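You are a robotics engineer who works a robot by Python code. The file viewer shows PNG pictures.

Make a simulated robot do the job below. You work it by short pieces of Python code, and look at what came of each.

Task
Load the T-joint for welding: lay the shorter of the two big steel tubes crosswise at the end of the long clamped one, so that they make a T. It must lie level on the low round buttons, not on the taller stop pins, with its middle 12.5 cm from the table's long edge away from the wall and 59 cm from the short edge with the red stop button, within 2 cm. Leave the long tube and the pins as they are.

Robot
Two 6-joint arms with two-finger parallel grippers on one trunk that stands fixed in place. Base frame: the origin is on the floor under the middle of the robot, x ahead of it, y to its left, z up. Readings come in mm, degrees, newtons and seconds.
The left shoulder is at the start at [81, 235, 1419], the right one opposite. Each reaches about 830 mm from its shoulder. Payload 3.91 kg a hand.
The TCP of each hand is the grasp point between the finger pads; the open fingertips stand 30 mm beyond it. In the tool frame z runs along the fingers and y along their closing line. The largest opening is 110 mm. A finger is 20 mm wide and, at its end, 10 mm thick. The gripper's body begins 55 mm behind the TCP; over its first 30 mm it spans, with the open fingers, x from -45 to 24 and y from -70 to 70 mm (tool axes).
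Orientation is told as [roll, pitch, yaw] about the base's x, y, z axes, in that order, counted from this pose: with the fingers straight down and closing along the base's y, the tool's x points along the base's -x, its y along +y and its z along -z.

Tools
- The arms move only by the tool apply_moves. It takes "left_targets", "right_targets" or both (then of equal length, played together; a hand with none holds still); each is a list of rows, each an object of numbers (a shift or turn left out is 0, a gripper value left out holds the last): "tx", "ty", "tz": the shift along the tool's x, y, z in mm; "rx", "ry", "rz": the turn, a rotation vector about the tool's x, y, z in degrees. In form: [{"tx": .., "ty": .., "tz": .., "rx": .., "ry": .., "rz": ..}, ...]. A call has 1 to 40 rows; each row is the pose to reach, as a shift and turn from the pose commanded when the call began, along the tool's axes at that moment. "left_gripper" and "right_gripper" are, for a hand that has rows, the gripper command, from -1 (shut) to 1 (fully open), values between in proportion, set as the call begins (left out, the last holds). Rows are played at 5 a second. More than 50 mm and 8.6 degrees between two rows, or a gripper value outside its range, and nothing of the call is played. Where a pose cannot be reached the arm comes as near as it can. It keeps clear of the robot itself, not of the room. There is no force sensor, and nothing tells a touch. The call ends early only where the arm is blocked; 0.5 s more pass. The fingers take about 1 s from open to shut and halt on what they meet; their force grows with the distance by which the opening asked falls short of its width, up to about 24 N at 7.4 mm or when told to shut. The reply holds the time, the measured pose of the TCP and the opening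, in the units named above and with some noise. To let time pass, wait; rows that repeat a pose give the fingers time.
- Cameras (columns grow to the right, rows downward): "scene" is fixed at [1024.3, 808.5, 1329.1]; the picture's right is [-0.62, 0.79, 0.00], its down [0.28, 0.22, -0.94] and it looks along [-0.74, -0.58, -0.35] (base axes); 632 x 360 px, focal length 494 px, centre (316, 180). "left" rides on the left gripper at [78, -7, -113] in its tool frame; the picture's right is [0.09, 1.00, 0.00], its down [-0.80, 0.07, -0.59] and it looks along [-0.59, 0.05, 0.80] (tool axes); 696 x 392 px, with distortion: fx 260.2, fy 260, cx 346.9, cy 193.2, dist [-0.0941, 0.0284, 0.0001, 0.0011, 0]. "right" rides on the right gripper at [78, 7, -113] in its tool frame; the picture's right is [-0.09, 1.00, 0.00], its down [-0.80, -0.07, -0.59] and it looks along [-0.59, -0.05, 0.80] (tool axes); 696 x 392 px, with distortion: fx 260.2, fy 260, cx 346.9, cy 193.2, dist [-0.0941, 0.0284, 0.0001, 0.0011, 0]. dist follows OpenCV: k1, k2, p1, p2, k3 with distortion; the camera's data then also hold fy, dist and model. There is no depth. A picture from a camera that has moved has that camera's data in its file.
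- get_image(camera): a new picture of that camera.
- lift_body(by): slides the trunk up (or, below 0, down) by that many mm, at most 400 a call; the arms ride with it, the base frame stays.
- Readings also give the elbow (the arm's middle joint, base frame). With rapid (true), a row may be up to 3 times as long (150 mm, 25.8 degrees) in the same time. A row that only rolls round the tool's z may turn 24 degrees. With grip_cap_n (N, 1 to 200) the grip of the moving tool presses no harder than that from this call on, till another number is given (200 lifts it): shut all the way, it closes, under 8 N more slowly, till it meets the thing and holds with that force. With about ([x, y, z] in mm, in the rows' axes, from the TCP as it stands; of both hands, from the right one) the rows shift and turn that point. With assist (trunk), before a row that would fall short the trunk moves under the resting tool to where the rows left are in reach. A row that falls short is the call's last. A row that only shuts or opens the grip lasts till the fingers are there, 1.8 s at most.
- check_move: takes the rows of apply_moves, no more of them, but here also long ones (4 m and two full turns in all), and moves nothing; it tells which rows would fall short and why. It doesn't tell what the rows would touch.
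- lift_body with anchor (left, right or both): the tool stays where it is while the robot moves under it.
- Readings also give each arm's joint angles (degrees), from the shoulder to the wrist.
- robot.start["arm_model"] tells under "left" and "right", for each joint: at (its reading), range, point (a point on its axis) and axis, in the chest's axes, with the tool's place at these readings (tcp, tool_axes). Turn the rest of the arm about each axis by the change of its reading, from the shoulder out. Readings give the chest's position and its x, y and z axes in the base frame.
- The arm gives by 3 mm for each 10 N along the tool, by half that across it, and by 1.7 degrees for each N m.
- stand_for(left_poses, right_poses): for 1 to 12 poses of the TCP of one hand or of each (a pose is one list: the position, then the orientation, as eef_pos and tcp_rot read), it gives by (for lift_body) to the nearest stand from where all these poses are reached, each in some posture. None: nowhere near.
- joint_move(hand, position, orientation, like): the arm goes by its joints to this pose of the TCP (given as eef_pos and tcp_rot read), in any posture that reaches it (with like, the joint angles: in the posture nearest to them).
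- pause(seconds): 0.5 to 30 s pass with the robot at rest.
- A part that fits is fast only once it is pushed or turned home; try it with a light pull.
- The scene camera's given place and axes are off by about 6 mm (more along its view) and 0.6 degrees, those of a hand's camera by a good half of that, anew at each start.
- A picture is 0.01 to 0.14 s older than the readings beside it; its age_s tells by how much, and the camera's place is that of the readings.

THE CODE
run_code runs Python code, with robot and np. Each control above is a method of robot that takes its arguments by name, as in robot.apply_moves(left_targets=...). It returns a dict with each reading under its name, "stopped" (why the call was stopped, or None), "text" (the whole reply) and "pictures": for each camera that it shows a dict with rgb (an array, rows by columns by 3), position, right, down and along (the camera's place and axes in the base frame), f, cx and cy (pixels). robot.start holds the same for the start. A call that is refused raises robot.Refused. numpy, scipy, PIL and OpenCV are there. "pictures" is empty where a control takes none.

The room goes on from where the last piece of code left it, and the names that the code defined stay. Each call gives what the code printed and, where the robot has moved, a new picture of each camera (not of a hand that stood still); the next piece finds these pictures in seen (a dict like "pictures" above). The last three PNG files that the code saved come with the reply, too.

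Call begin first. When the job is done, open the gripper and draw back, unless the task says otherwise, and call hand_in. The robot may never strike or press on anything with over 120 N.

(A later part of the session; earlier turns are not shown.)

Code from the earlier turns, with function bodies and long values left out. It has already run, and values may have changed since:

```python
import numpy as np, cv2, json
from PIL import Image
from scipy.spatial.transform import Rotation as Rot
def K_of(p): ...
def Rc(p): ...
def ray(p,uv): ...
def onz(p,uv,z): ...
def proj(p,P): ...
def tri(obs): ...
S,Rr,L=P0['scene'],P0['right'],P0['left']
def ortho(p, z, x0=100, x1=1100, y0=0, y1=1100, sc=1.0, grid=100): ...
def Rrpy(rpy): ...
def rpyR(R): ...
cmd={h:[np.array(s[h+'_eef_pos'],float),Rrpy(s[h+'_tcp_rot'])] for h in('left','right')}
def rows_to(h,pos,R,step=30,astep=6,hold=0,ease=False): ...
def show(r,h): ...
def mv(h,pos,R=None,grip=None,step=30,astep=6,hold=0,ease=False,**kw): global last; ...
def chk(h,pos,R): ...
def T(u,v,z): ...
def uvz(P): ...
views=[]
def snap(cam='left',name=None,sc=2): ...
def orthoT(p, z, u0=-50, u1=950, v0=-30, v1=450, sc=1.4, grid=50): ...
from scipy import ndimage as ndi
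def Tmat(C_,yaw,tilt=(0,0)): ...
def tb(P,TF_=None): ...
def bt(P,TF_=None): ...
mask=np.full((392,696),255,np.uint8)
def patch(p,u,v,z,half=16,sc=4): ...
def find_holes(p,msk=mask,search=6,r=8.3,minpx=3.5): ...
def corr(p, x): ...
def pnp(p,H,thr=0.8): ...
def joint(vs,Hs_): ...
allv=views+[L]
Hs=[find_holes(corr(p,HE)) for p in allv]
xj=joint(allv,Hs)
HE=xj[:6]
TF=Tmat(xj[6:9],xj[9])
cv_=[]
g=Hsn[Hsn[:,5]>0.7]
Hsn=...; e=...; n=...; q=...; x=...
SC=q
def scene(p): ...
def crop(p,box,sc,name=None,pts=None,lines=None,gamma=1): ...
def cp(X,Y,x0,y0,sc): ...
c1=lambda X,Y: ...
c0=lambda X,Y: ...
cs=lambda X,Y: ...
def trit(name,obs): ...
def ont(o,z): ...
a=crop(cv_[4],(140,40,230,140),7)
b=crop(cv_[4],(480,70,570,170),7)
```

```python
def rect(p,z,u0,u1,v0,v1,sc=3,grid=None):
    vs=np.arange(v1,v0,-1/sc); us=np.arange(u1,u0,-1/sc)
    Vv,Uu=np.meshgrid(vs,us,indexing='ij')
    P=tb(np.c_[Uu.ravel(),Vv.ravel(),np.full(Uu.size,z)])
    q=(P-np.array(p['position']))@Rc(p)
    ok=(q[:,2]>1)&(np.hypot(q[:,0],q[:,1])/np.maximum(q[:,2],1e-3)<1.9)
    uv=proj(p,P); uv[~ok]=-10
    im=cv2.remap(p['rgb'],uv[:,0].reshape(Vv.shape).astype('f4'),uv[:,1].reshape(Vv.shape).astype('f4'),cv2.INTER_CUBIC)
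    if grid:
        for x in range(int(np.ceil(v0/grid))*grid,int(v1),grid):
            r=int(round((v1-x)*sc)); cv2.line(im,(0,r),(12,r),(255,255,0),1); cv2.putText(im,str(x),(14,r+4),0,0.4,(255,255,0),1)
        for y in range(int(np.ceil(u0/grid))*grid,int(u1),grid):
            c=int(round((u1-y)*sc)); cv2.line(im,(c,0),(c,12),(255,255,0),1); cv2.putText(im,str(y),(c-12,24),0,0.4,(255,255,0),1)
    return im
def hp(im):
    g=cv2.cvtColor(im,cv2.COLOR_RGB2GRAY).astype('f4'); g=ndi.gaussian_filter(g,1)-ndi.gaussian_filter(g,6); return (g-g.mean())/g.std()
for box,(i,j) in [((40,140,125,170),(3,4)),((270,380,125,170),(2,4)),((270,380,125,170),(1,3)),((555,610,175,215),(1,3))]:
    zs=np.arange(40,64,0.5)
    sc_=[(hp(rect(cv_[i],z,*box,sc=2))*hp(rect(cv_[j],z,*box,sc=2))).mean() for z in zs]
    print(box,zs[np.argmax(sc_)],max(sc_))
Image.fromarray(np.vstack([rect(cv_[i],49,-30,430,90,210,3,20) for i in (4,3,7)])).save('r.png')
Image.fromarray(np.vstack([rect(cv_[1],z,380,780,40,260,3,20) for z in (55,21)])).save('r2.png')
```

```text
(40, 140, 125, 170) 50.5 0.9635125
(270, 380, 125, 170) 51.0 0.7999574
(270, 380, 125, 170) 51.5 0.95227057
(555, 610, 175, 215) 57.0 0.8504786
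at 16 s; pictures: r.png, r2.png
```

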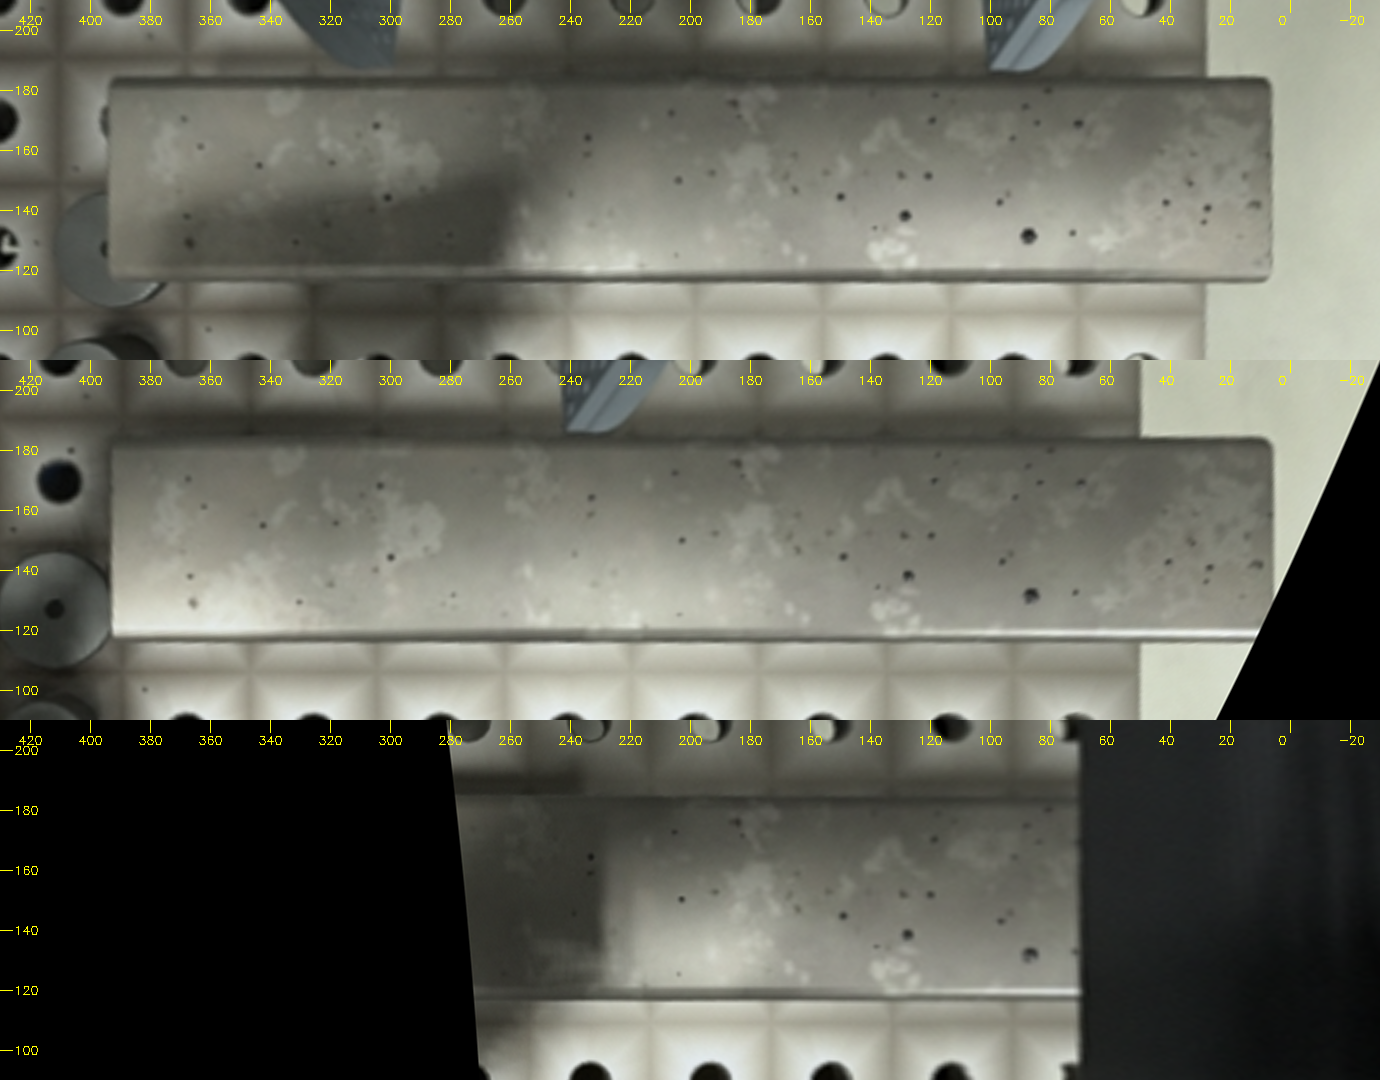

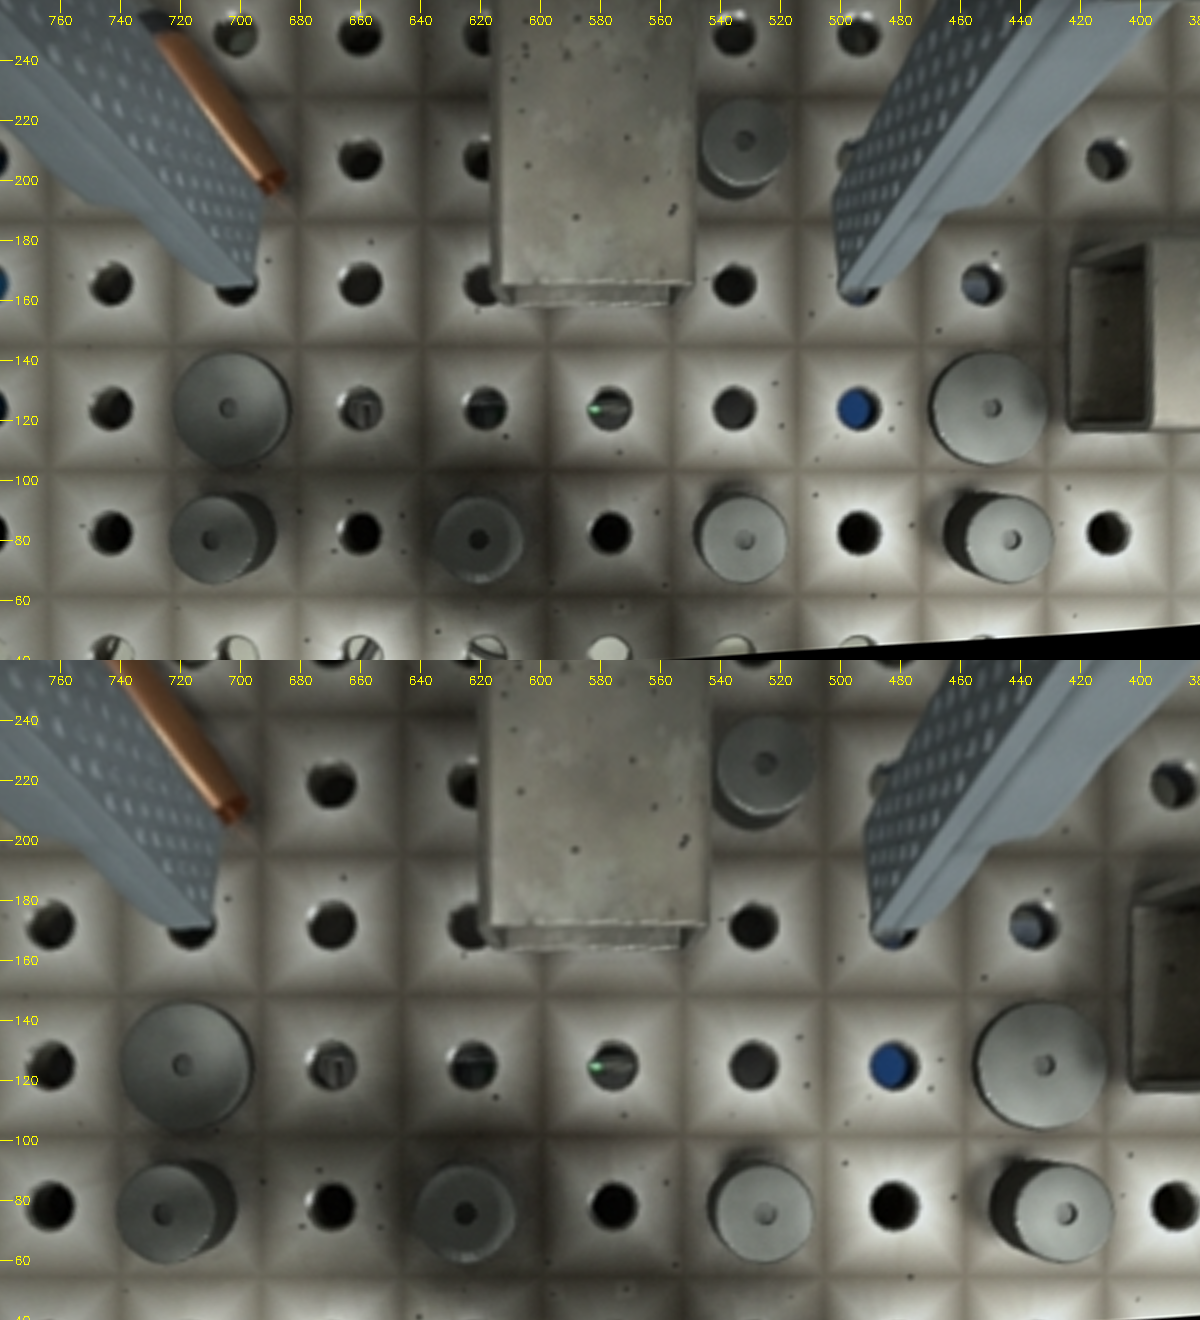

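```python
YAW=xj[9]-90
def rd(n=5,h='left'):
    ps=[];rs=[];ws=[]
    for i in range(n):
        r=robot.get_image(camera=h)
        if h+'_eef_pos' not in r: r=robot.pause(seconds=0.5)
        ps.append(r[h+'_eef_pos']);rs.append(r[h+'_tcp_rot']);ws.append(r[h+'_gripper_width'])
    ps=np.array(ps);rs=np.array(rs)
    print('uvz',bt(ps.mean(0)),'sd',ps.std(0),'rot',rs.mean(0),'w',np.mean(ws))
    return ps.mean(0),rs.mean(0),np.mean(ws)
r=mv('left',tb([199.7,150.3,100]),[0,0,YAW+0.2],hold=3,step=20)
rd()
def fingers_lines(pos,rot,w):
    R=Rrpy(rot); out=[]
    for sg in(-1,1):
        pts=np.array([[10,sg*w/2,-20],[10,sg*w/2,30],[-10,sg*w/2,30],[-10,sg*w/2,-20]])
        out.append(bt(pos+pts@R.T))
        pts=np.array([[10,sg*(w/2+10),10],[10,sg*(w/2+10),30],[-10,sg*(w/2+10),30],[-10,sg*(w/2+10),10]])
        out.append(bt(pos+pts@R.T))
    return out
pos,rot,w=rd(3)
ps=scene(robot.get_image(camera='scene')['pictures']['scene'])
pl=corr(snap('left'),HE)
crop(ps,(220,190,320,300),8,'cs',lines=fingers_lines(pos,rot,w))
a=crop(pl,(200,120,280,200),8,lines=fingers_lines(pos,rot,w));b=crop(pl,(415,135,495,215),8,lines=fingers_lines(pos,rot,w))
Image.fromarray(np.hstack([a,b])).save('cf.png')
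```

```text
left t 17.4 pos [563.2, 351.7, 979.0] rot [0.0, 0.2, -45.2] w 109.7 J [27.9, 20.6, 0.0, 71.9, 19.8, -99.8, -44.6] elb [267.4, 345.1, 1140.6] chest [6.7, 2.1, 1420.2] stopped None
uvz [200.57 147.24  98.73] sd [0.05 0.04 0.  ] rot [  0.    0.2 -45.2] w 109.7
uvz [200.56 147.28  98.73] sd [0. 0. 0.] rot [  0.    0.2 -45.2] w 109.7
view 8 left [ 502.6  402.9 1093.2]
at 21 s; pictures: scene, left, cs.png, cf.png
```

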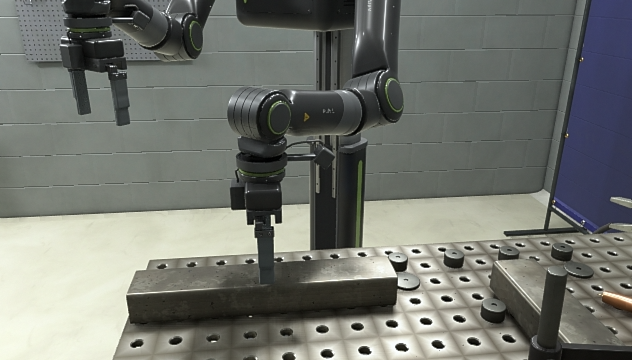

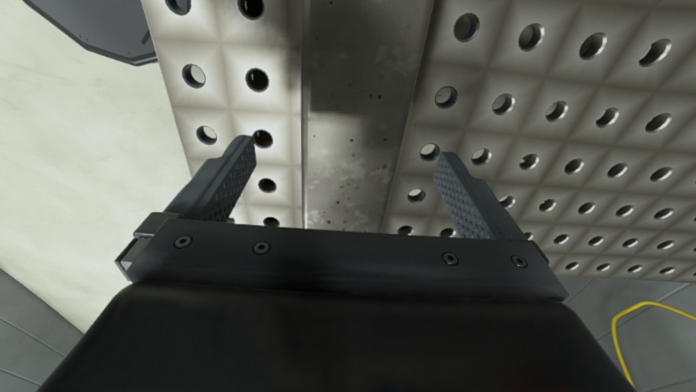

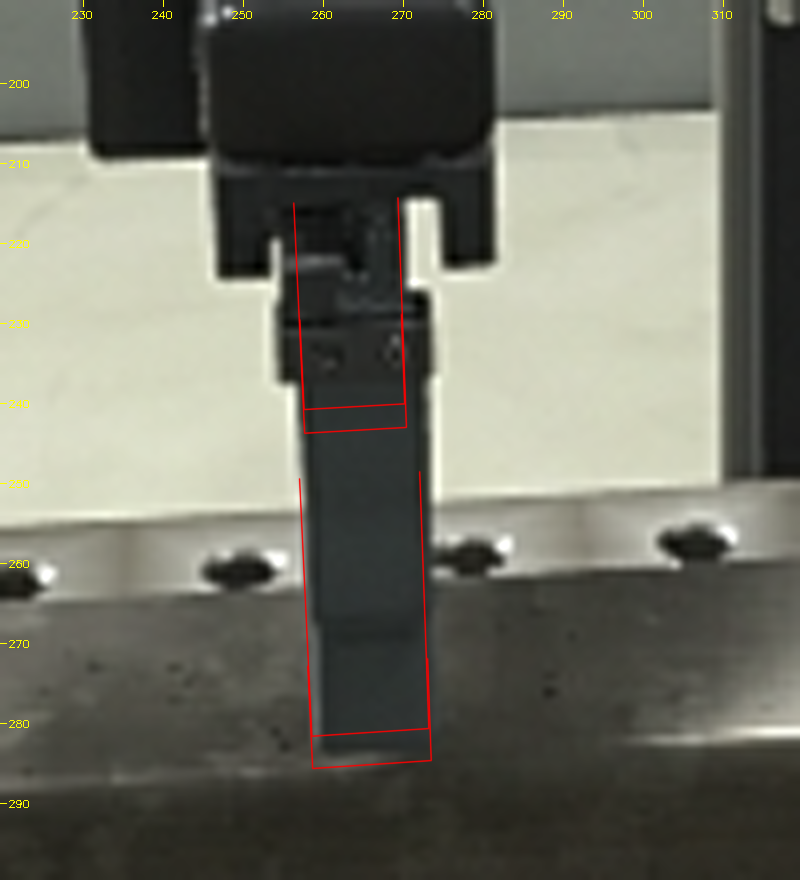

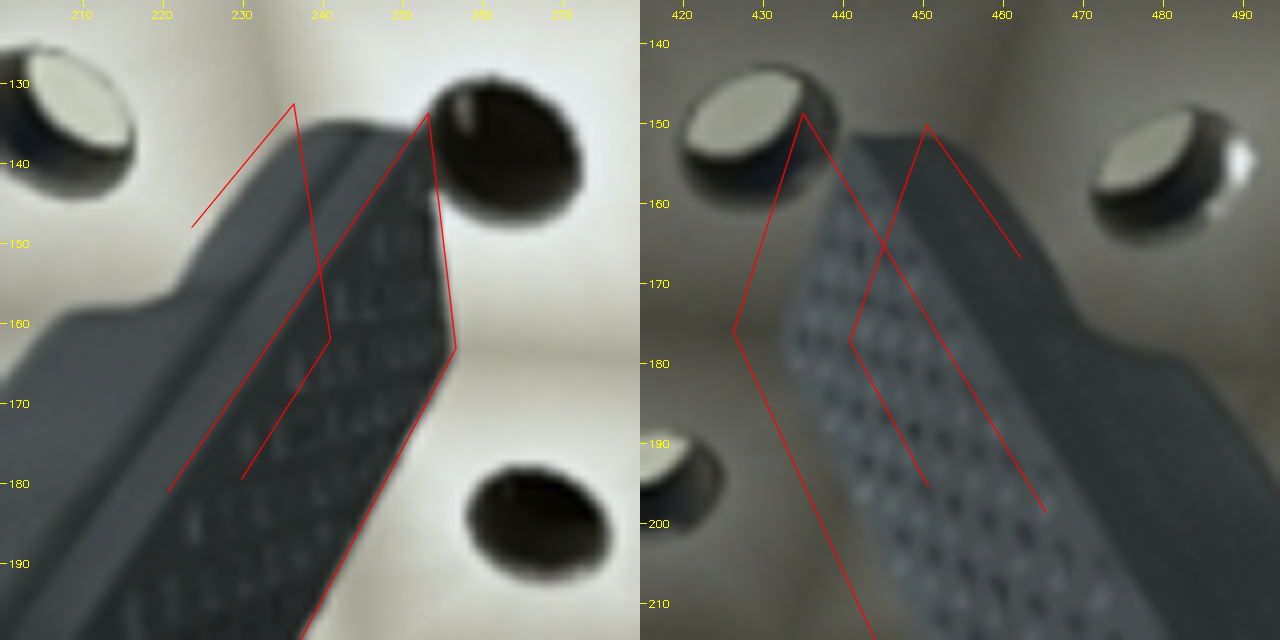

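```python
def where(msk=mask,name=None,verbose=True):
    r=robot.pause(seconds=0.5)
    p=snap('left',name); q0=corr(p,HE)
    H=find_holes(q0,msk,search=4)
    q,x,e,n=pnp(q0,H)
    pos=np.array(r['left_eef_pos']); R=Rrpy(r['left_tcp_rot'])
    dR=Rc(q)@Rc(q0).T
    pos2=q['position']+dR@(pos-q0['position']); R2=dR@R
    if verbose: print('read',bt(pos),r['left_tcp_rot'],'w',r['left_gripper_width'],'| cam',bt(pos2),rpyR(R2),'err',round(e,2),n)
    return q,q0,pos,R,pos2,R2
def nudge(d=(0,0,0),rot=(0,0,0),**kw):
    # shift in table axes (u,v,z), turn about table axes (deg; about u, v, z as base-frame vectors)
    M=TF[1]
    Rn=Rot.from_rotvec(M@np.array(rot,float),degrees=True).as_matrix()@cmd['left'][1]
    r=mv('left',cmd['left'][0]+M@np.array(d,float),Rn,**kw)
    print('   -> uvz',bt(r['left_eef_pos']))
    return r
o=where()
r=nudge((-0.8,3,-25),(0,0,0.2),step=12,hold=2)
o=where()
```

```text
view 9 left [ 502.6  402.9 1093.2]
read [200.56 147.28  98.73] [0.0, 0.2, -45.2] w 109.7 | cam [200.15 145.67  98.3 ] [ -0.03   0.22 -45.16] err 0.4 17
left t 23.1 pos [566.4, 352.6, 956.1] rot [-0.2, 0.1, -44.7] w 109.7 J [28.2, 19.8, 0.0, 66.7, 19.0, -95.3, -45.5] elb [269.7, 339.5, 1142.0] chest [6.8, 2.1, 1420.2] stopped None
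   -> uvz [198.93 150.04  75.73]
view 10 left [ 505.2  404.1 1069.3]
read [199.   150.11  75.93] [-0.1, 0.1, -44.7] w 109.7 | cam [198.7  149.25  75.03] [ -0.05   0.19 -44.57] err 0.32 13
at 24 s; pictures: scene, left
```

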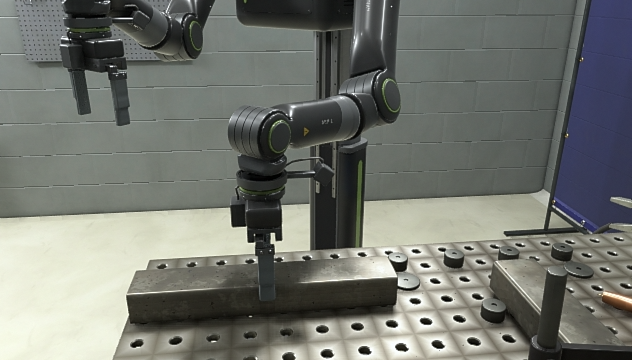

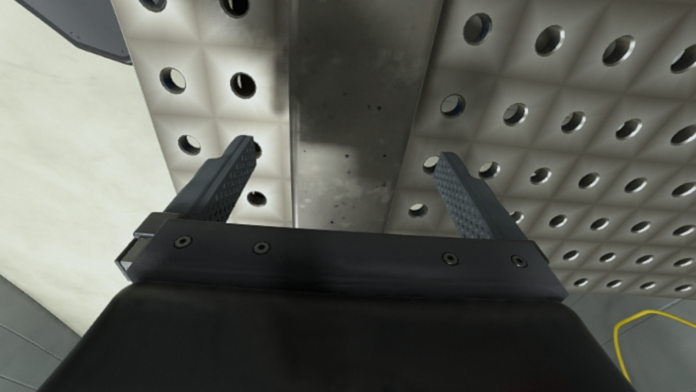

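```python
r=nudge((0.8,0,-26.5),(0,0,-0.2),step=10,hold=2)
o=where(name='v')
ps=scene(robot.get_image(camera='scene')['pictures']['scene'])
crop(ps,(220,230,320,335),8,'cs',lines=fingers_lines(o[2],rpyR(o[3]),109.7))
```

```text
left t 24.7 pos [565.9, 352.1, 929.8] rot [-0.1, 0.1, -44.7] w 109.7 J [28.2, 18.7, 0.0, 62.0, 18.0, -90.6, -46.5] elb [269.0, 333.8, 1139.5] chest [6.7, 2.1, 1420.2] stopped None
   -> uvz [198.93 149.33  49.43]
view 11 left [ 505.8  402.8 1042.5]
read [198.37 150.32  48.83] [-0.2, 0.1, -45.2] w 109.7 | cam [198.26 149.89  48.25] [ -0.01   0.3  -45.08] err 0.35 8
at 25 s; pictures: scene, left, v.png, cs.png
```

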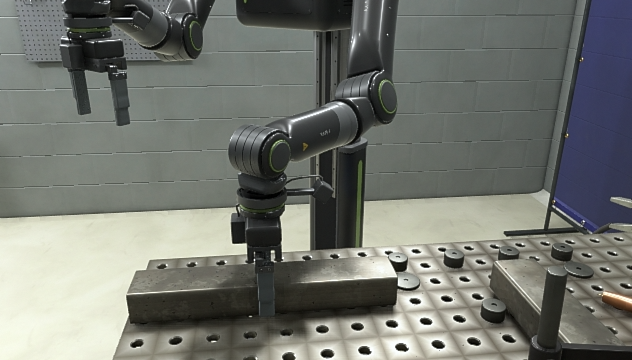

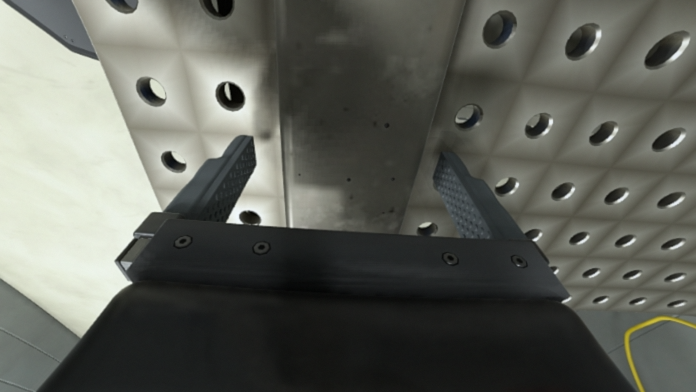

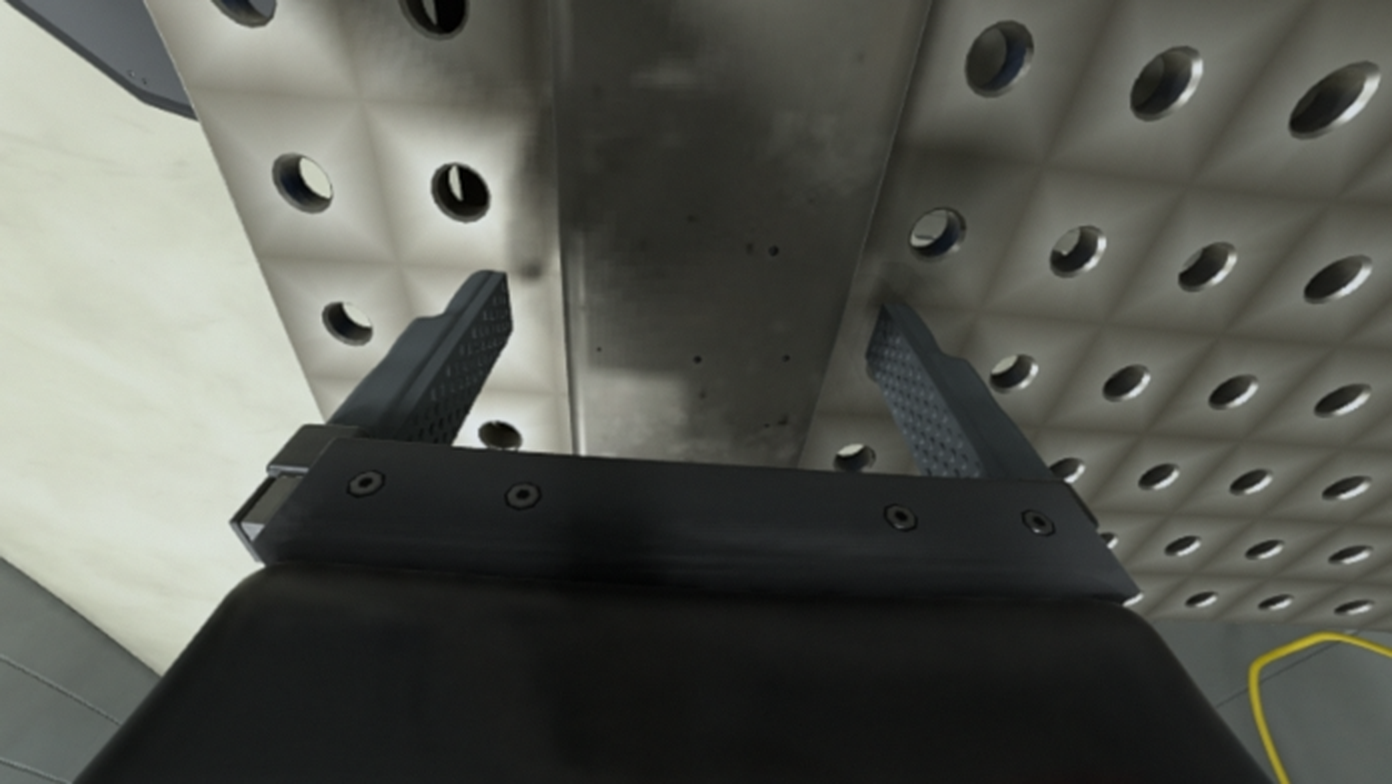

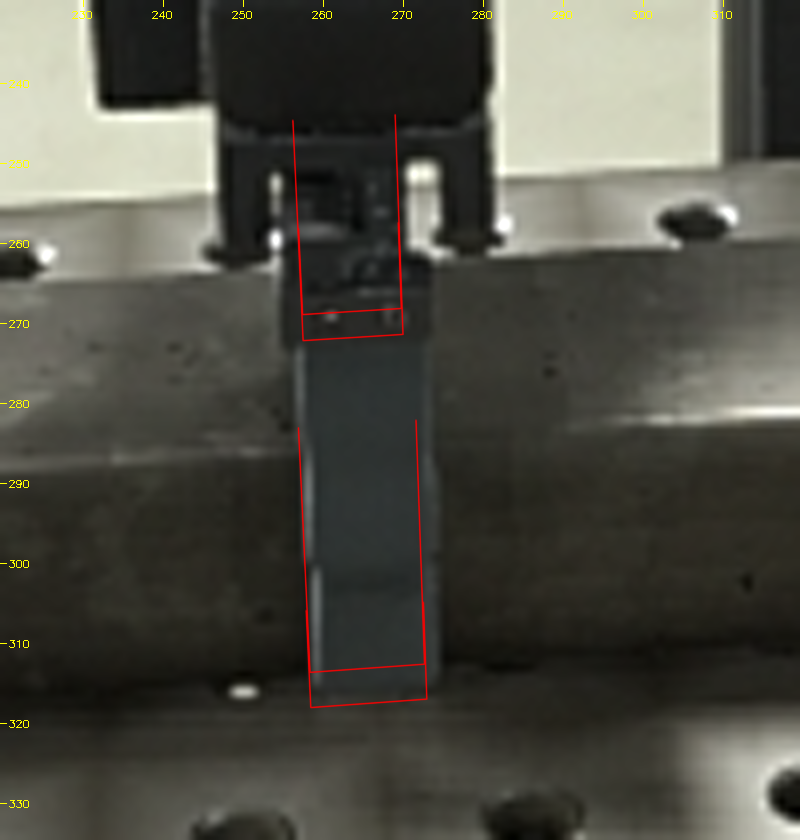

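```python
r=nudge((0,0,0),grip=-1,hold=7)
grasp_cmd=[cmd['left'][0].copy(),cmd['left'][1].copy()]
pg=snap('left'); sg=scene(robot.get_image(camera='scene')['pictures']['scene'])
grasp_read=r
r=nudge((0,0,18),step=3,hold=3)
p1=snap('left'); s1=scene(robot.get_image(camera='scene')['pictures']['scene'])
Image.fromarray(np.vstack([crop(sg,(110,230,420,335),4),crop(s1,(110,230,420,335),4)])).save('cs.png')
Image.fromarray(np.hstack([crop(pg,(230,0,480,240),3,gamma=.7),crop(p1,(230,0,480,240),3,gamma=.7)])).save('cl.png')
```

```text
left t 27.8 pos [567.2, 352.6, 929.5] rot [0.2, 0.1, -45.1] w 70.0 J [28.2, 18.7, 0.0, 61.9, 17.9, -90.4, -47.1] elb [269.0, 333.8, 1139.5] chest [6.8, 2.2, 1420.2] stopped None
   -> uvz [198.37 150.61  49.13]
view 12 left [ 506.   403.7 1042.5]
left t 29.7 pos [565.4, 354.3, 939.8] rot [0.0, 0.2, -45.1] w 70.0 J [27.7, 19.1, 0.0, 65.1, 18.3, -93.1, -46.3] elb [267.1, 334.8, 1137.6] chest [9.2, 4.8, 1418.9] stopped None
   -> uvz [200.84 150.54  59.43]
view 13 left [ 504.8  405.  1053. ]
at 30 s; pictures: scene, left, cs.png, cl.png
```

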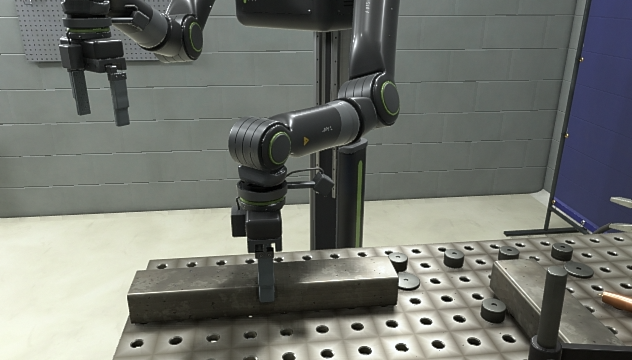

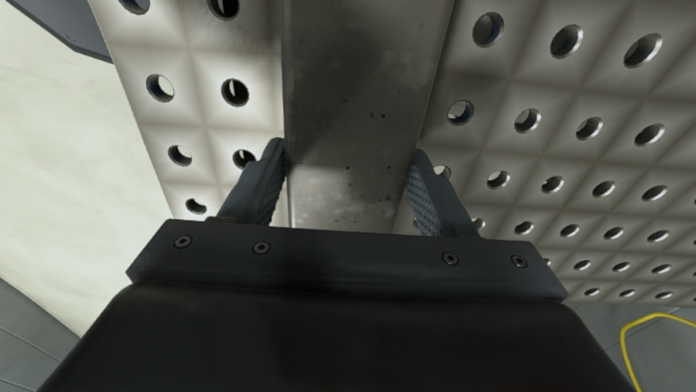

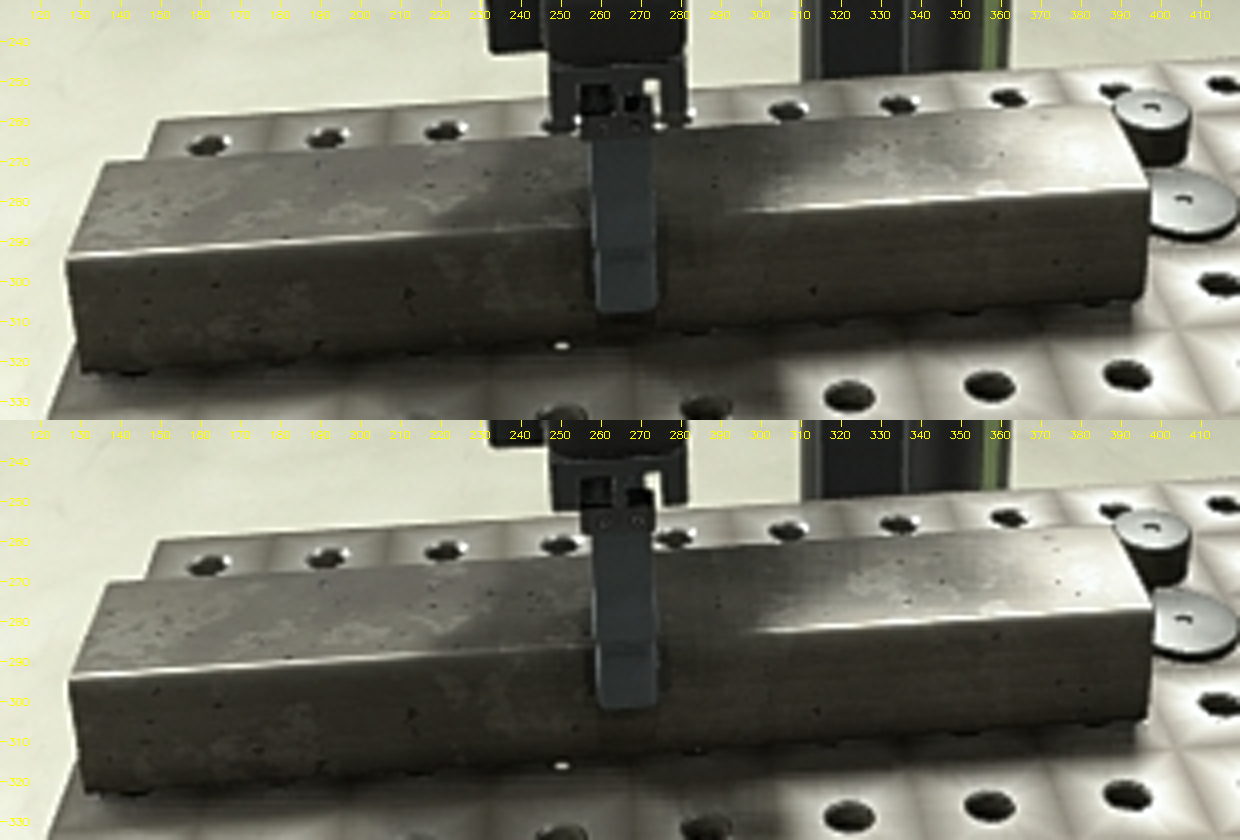

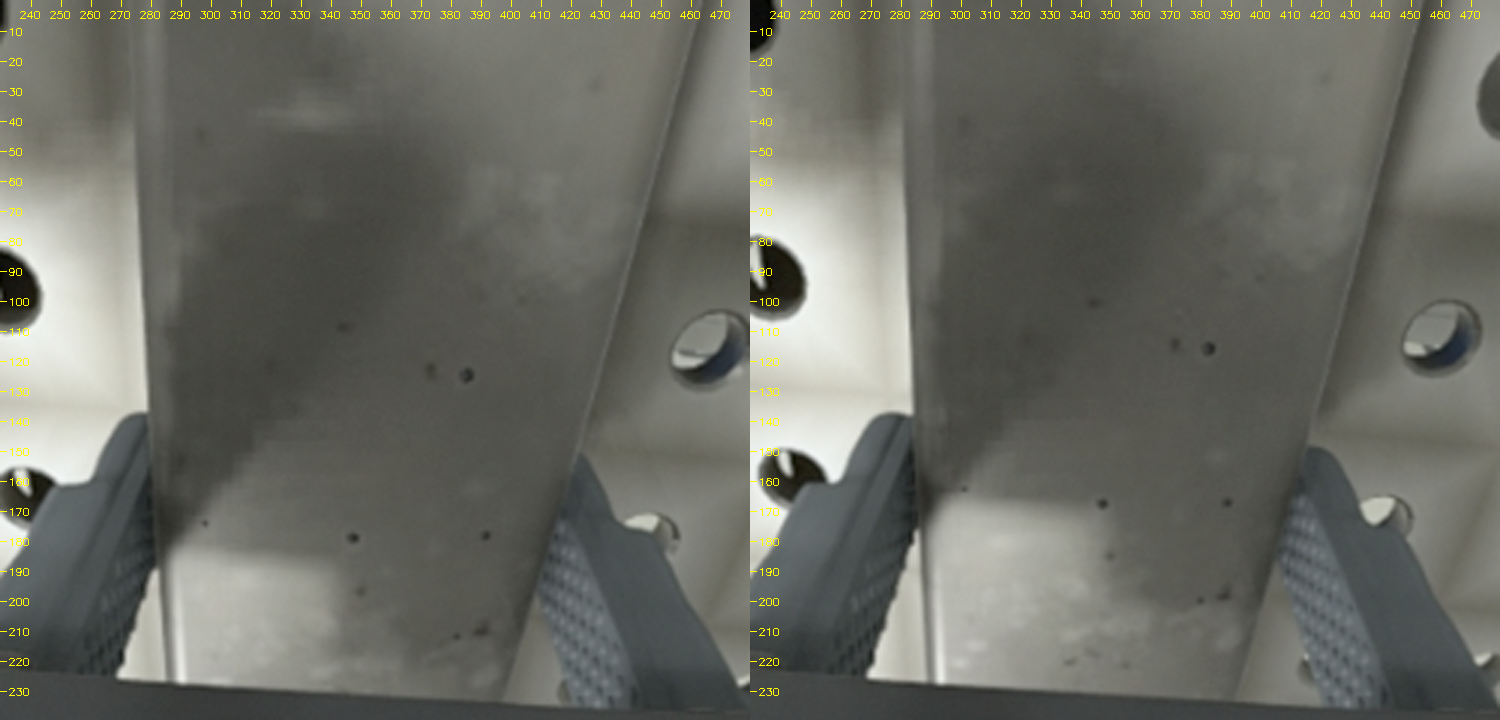

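```python
for i in range(3):
    r=robot.pause(seconds=1); print(bt(r['left_eef_pos']),r['left_tcp_rot'],r['left_gripper_width'],r['chest position'])
p2=snap('left')
r=nudge((0,0,-7),step=3,hold=2)
r=nudge((0,0,0),grip=1,hold=5)
o=where(name='v')
```

```text
[200.84 150.68  59.63] [0.0, 0.2, -45.1] 70.0 [9.2, 4.5, 1418.9]
[200.84 150.68  59.63] [0.0, 0.2, -45.1] 70.0 [9.2, 4.5, 1418.9]
[200.84 150.68  59.63] [0.0, 0.2, -45.1] 70.0 [9.2, 4.5, 1418.9]
view 14 left [ 504.8  405.1 1053.1]
left t 33.8 pos [565.5, 354.4, 940.0] rot [0.0, 0.2, -45.1] w 70.0 J [28.2, 19.2, 0.0, 63.9, 18.4, -92.5, -46.7] elb [271.5, 336.9, 1143.3] chest [6.3, 3.1, 1419.6] stopped None
   -> uvz [200.84 150.68  59.63]
left t 35.8 pos [565.0, 353.8, 939.9] rot [-0.1, 0.2, -45.1] w 110.0 J [28.2, 19.2, 0.0, 63.9, 18.5, -92.6, -46.6] elb [273.1, 337.0, 1140.7] chest [6.1, 2.6, 1419.5] stopped None
   -> uvz [200.77 149.9   59.53]
view 15 left [ 504.5  404.6 1053.2]
read [200.77 149.9   59.63] [-0.1, 0.2, -45.1] w 110.0 | cam [199.45 149.62  59.89] [ -0.1    0.22 -44.91] err 0.32 10
at 36 s; pictures: scene, left, v.png
```

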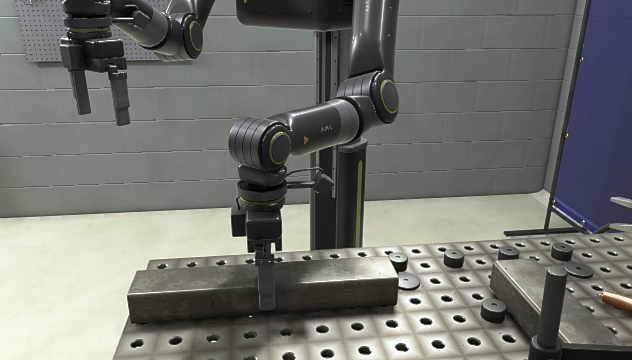

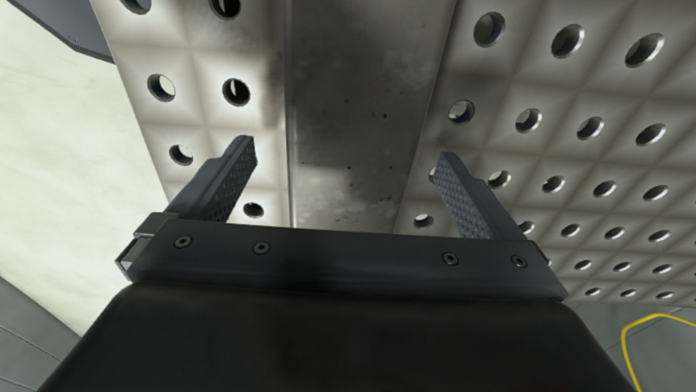

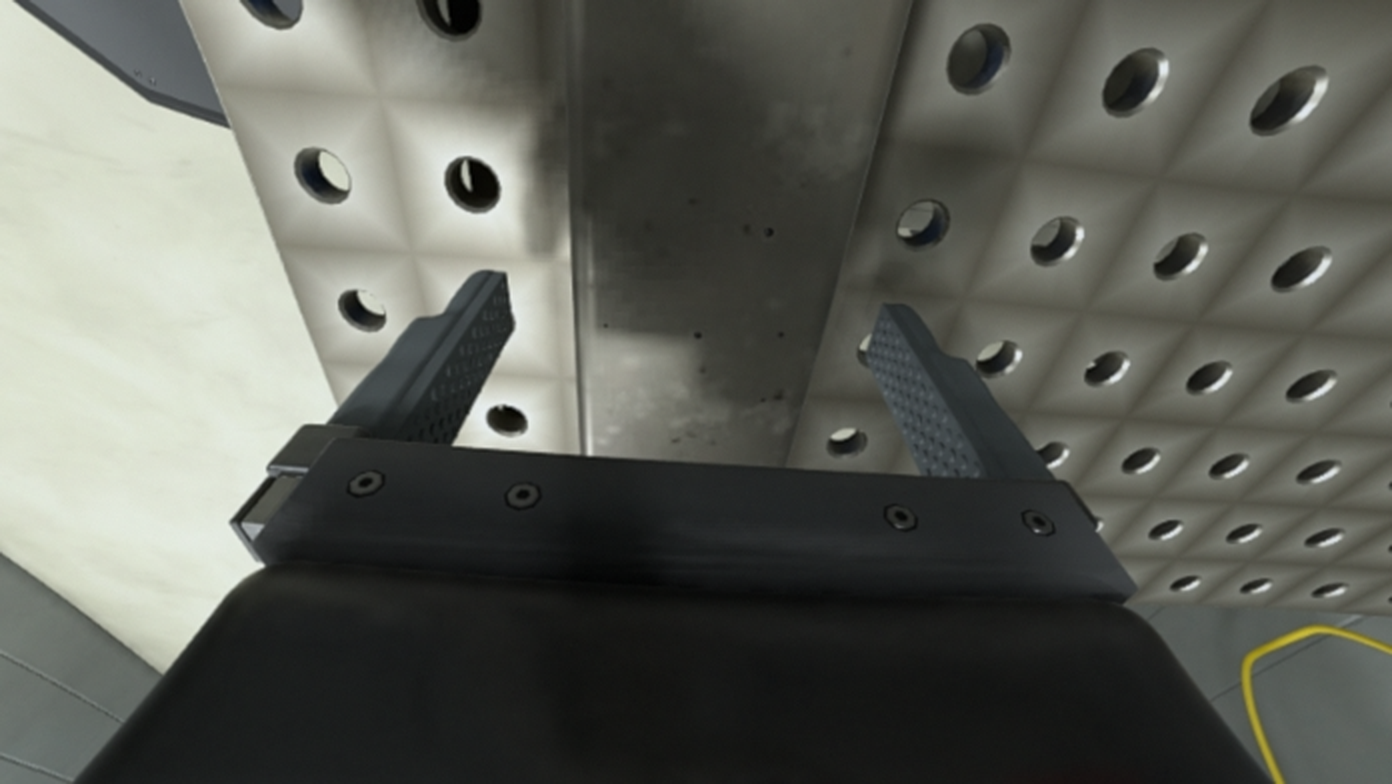

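```python
q=o[0]
print(bt(q['position']))
Image.fromarray(np.hstack([rect(q,46,215,270,105,195,10,5),rect(cv_[7],46,150,205,105,195,10,5)])).save('r.png')
for rot in ([0,0,-45],[25,-25,-45],[35,-20,-45],[0,0,135]):
    for u in (250,340,410):
        try:
            print(rot,u,robot.stand_for(right_poses=[list(tb([u,128,60]))+rot])['text'])
        except Exception as e: print(e)
```

```text
[275.02 142.8  171.52]
[0, 0, -45] 250 by: None
[0, 0, -45] 340 by: None
[0, 0, -45] 410 by: None
[25, -25, -45] 250 by: None
[25, -25, -45] 340 by: None
[25, -25, -45] 410 by: None
[35, -20, -45] 250 by: None
[35, -20, -45] 340 by: None
[35, -20, -45] 410 by: None
[0, 0, 135] 250 by: None
[0, 0, 135] 340 by: None
[0, 0, 135] 410 by: None
at 36 s; pictures: scene, r.png
```

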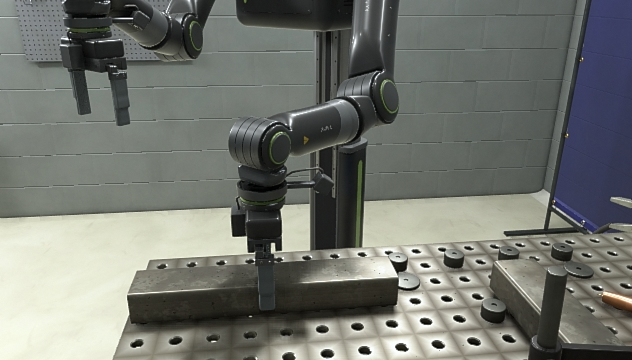

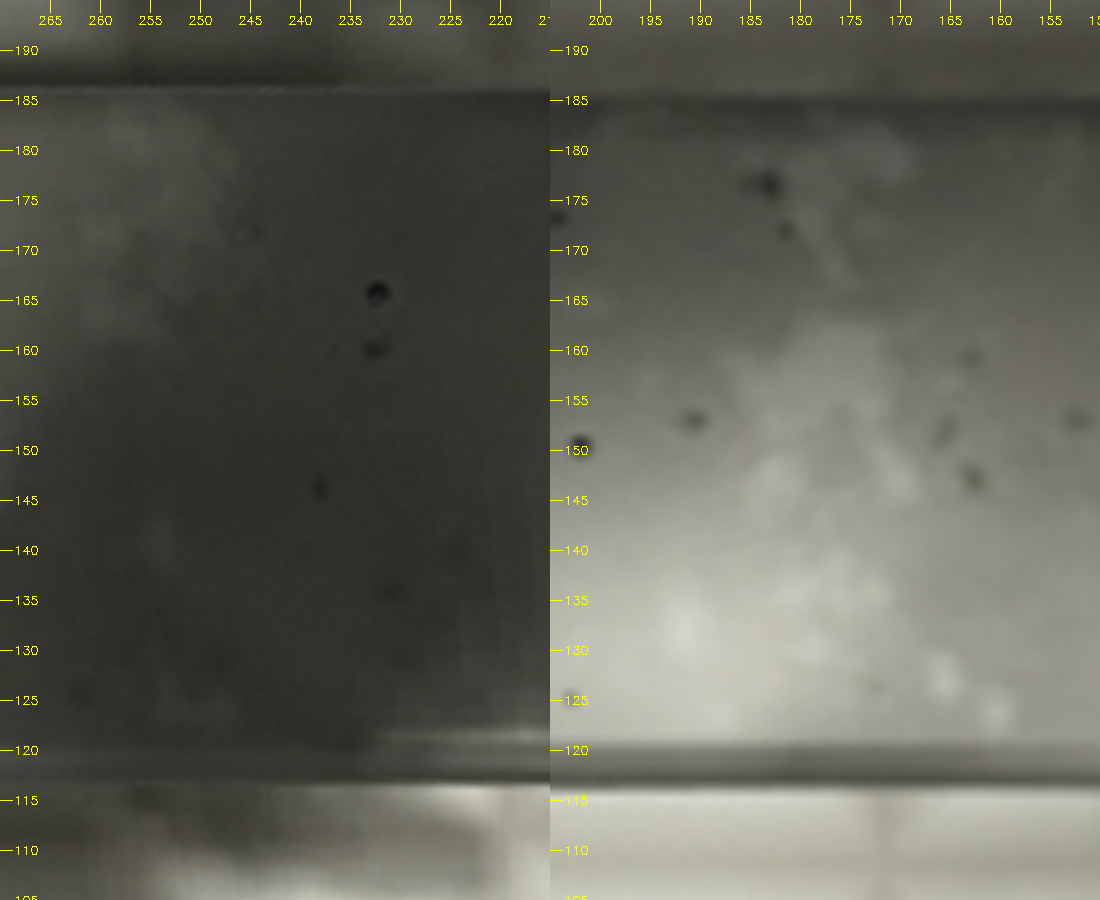

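```python
r=nudge((0,0,-11),step=6,hold=1)
r=nudge((0,0,0),grip=-1,hold=6)
r=nudge((0,0,4),step=2,hold=1)
r=nudge((0,-23,0),step=3,hold=2)
r=nudge((0,0,-4),step=2,hold=1)
r=nudge((0,0,0),grip=1,hold=5)
o=where(name='v')
s1=scene(robot.get_image(camera='scene')['pictures']['scene'])
def box_lines(uc,vc,z0,yaw=0,pitch=0,Lh=192.8,Wh=34.7,Hh=51):
    # z0: bottom height at the middle; yaw: deg, +u end toward +v; pitch: deg, +u end up
    a=np.radians(yaw);b=np.radians(pitch)
    ex=np.array([np.cos(a)*np.cos(b),np.sin(a)*np.cos(b),np.sin(b)]);ey=np.array([-np.sin(a),np.cos(a),0]);ez=np.cross(ex,ey)
    f=lambda x,y,z:np.array([uc,vc,z0])+x*ex+y*ey+z*ez
    out=[]
    xs=np.linspace(-Lh,Lh,30)
    for y,z in [(-Wh+1.4,Hh-1.4),(Wh-1.4,Hh-1.4),(Wh-1.4,1.4)]:
        out.append(np.array([f(x,y,z) for x in xs]))
    for x in(-Lh,Lh):
        out.append(np.array([f(x,y,z) for y,z in[(-Wh,4),(-Wh,Hh-4),(-Wh+4,Hh),(Wh-4,Hh),(Wh,Hh-4),(Wh,4)]]))
    return out
crop(s1,(110,230,440,335),4,'cs',lines=box_lines(200.7,128,0))
Image.fromarray(rect(o[0],46,150,290,60,200,6,10)).save('r.png')
```

```text
left t 37.1 pos [564.1, 353.7, 928.8] rot [-0.1, 0.2, -45.1] w 110.0 J [28.1, 18.8, 0.0, 61.9, 18.1, -90.6, -47.1] elb [271.9, 334.9, 1140.9] chest [6.2, 2.6, 1419.5] stopped None
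   -> uvz [201.34 149.19  48.43]
left t 39.5 pos [565.5, 352.7, 930.8] rot [0.1, 0.2, -45.1] w 69.9 J [28.0, 18.8, 0.0, 62.3, 17.9, -90.6, -47.0] elb [271.7, 335.4, 1136.3] chest [7.8, 3.3, 1418.6] stopped None
   -> uvz [199.64 149.48  50.43]
left t 40.2 pos [565.5, 352.7, 930.8] rot [0.1, 0.2, -45.1] w 69.9 J [27.9, 18.8, 0.0, 62.7, 18.0, -90.8, -46.9] elb [268.0, 336.7, 1138.0] chest [7.9, 3.9, 1417.9] stopped None
   -> uvz [199.64 149.48  50.43]
left t 42.4 pos [550.7, 337.2, 931.0] rot [0.1, 0.3, -45.1] w 69.9 J [24.9, 17.1, 0.0, 68.5, 16.5, -93.4, -45.3] elb [251.7, 328.6, 1125.4] chest [7.8, 4.3, 1418.1] stopped None
   -> uvz [199.14 128.05  50.63]
left t 43.2 pos [550.5, 337.0, 930.9] rot [0.0, 0.3, -45.1] w 69.9 J [25.2, 17.1, 0.0, 67.7, 16.6, -93.1, -45.5] elb [252.0, 328.8, 1126.4] chest [5.7, 3.1, 1418.2] stopped None
   -> uvz [199.14 127.77  50.53]
left t 45.1 pos [549.3, 337.0, 929.8] rot [-0.2, 0.3, -45.0] w 110.1 J [25.2, 17.1, 0.0, 67.6, 16.7, -93.1, -45.4] elb [255.7, 329.4, 1125.2] chest [6.5, 2.6, 1419.7] stopped None
   -> uvz [199.99 126.92  49.43]
view 16 left [ 488.9  387.  1042.5]
read [199.99 126.92  49.43] [-0.1, 0.3, -45.0] w 110.1 | cam [200.07 127.26  48.99] [ -0.04   0.13 -44.95] err 0.25 8
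at 46 s; pictures: scene, left, v.png, cs.png, r.png
```

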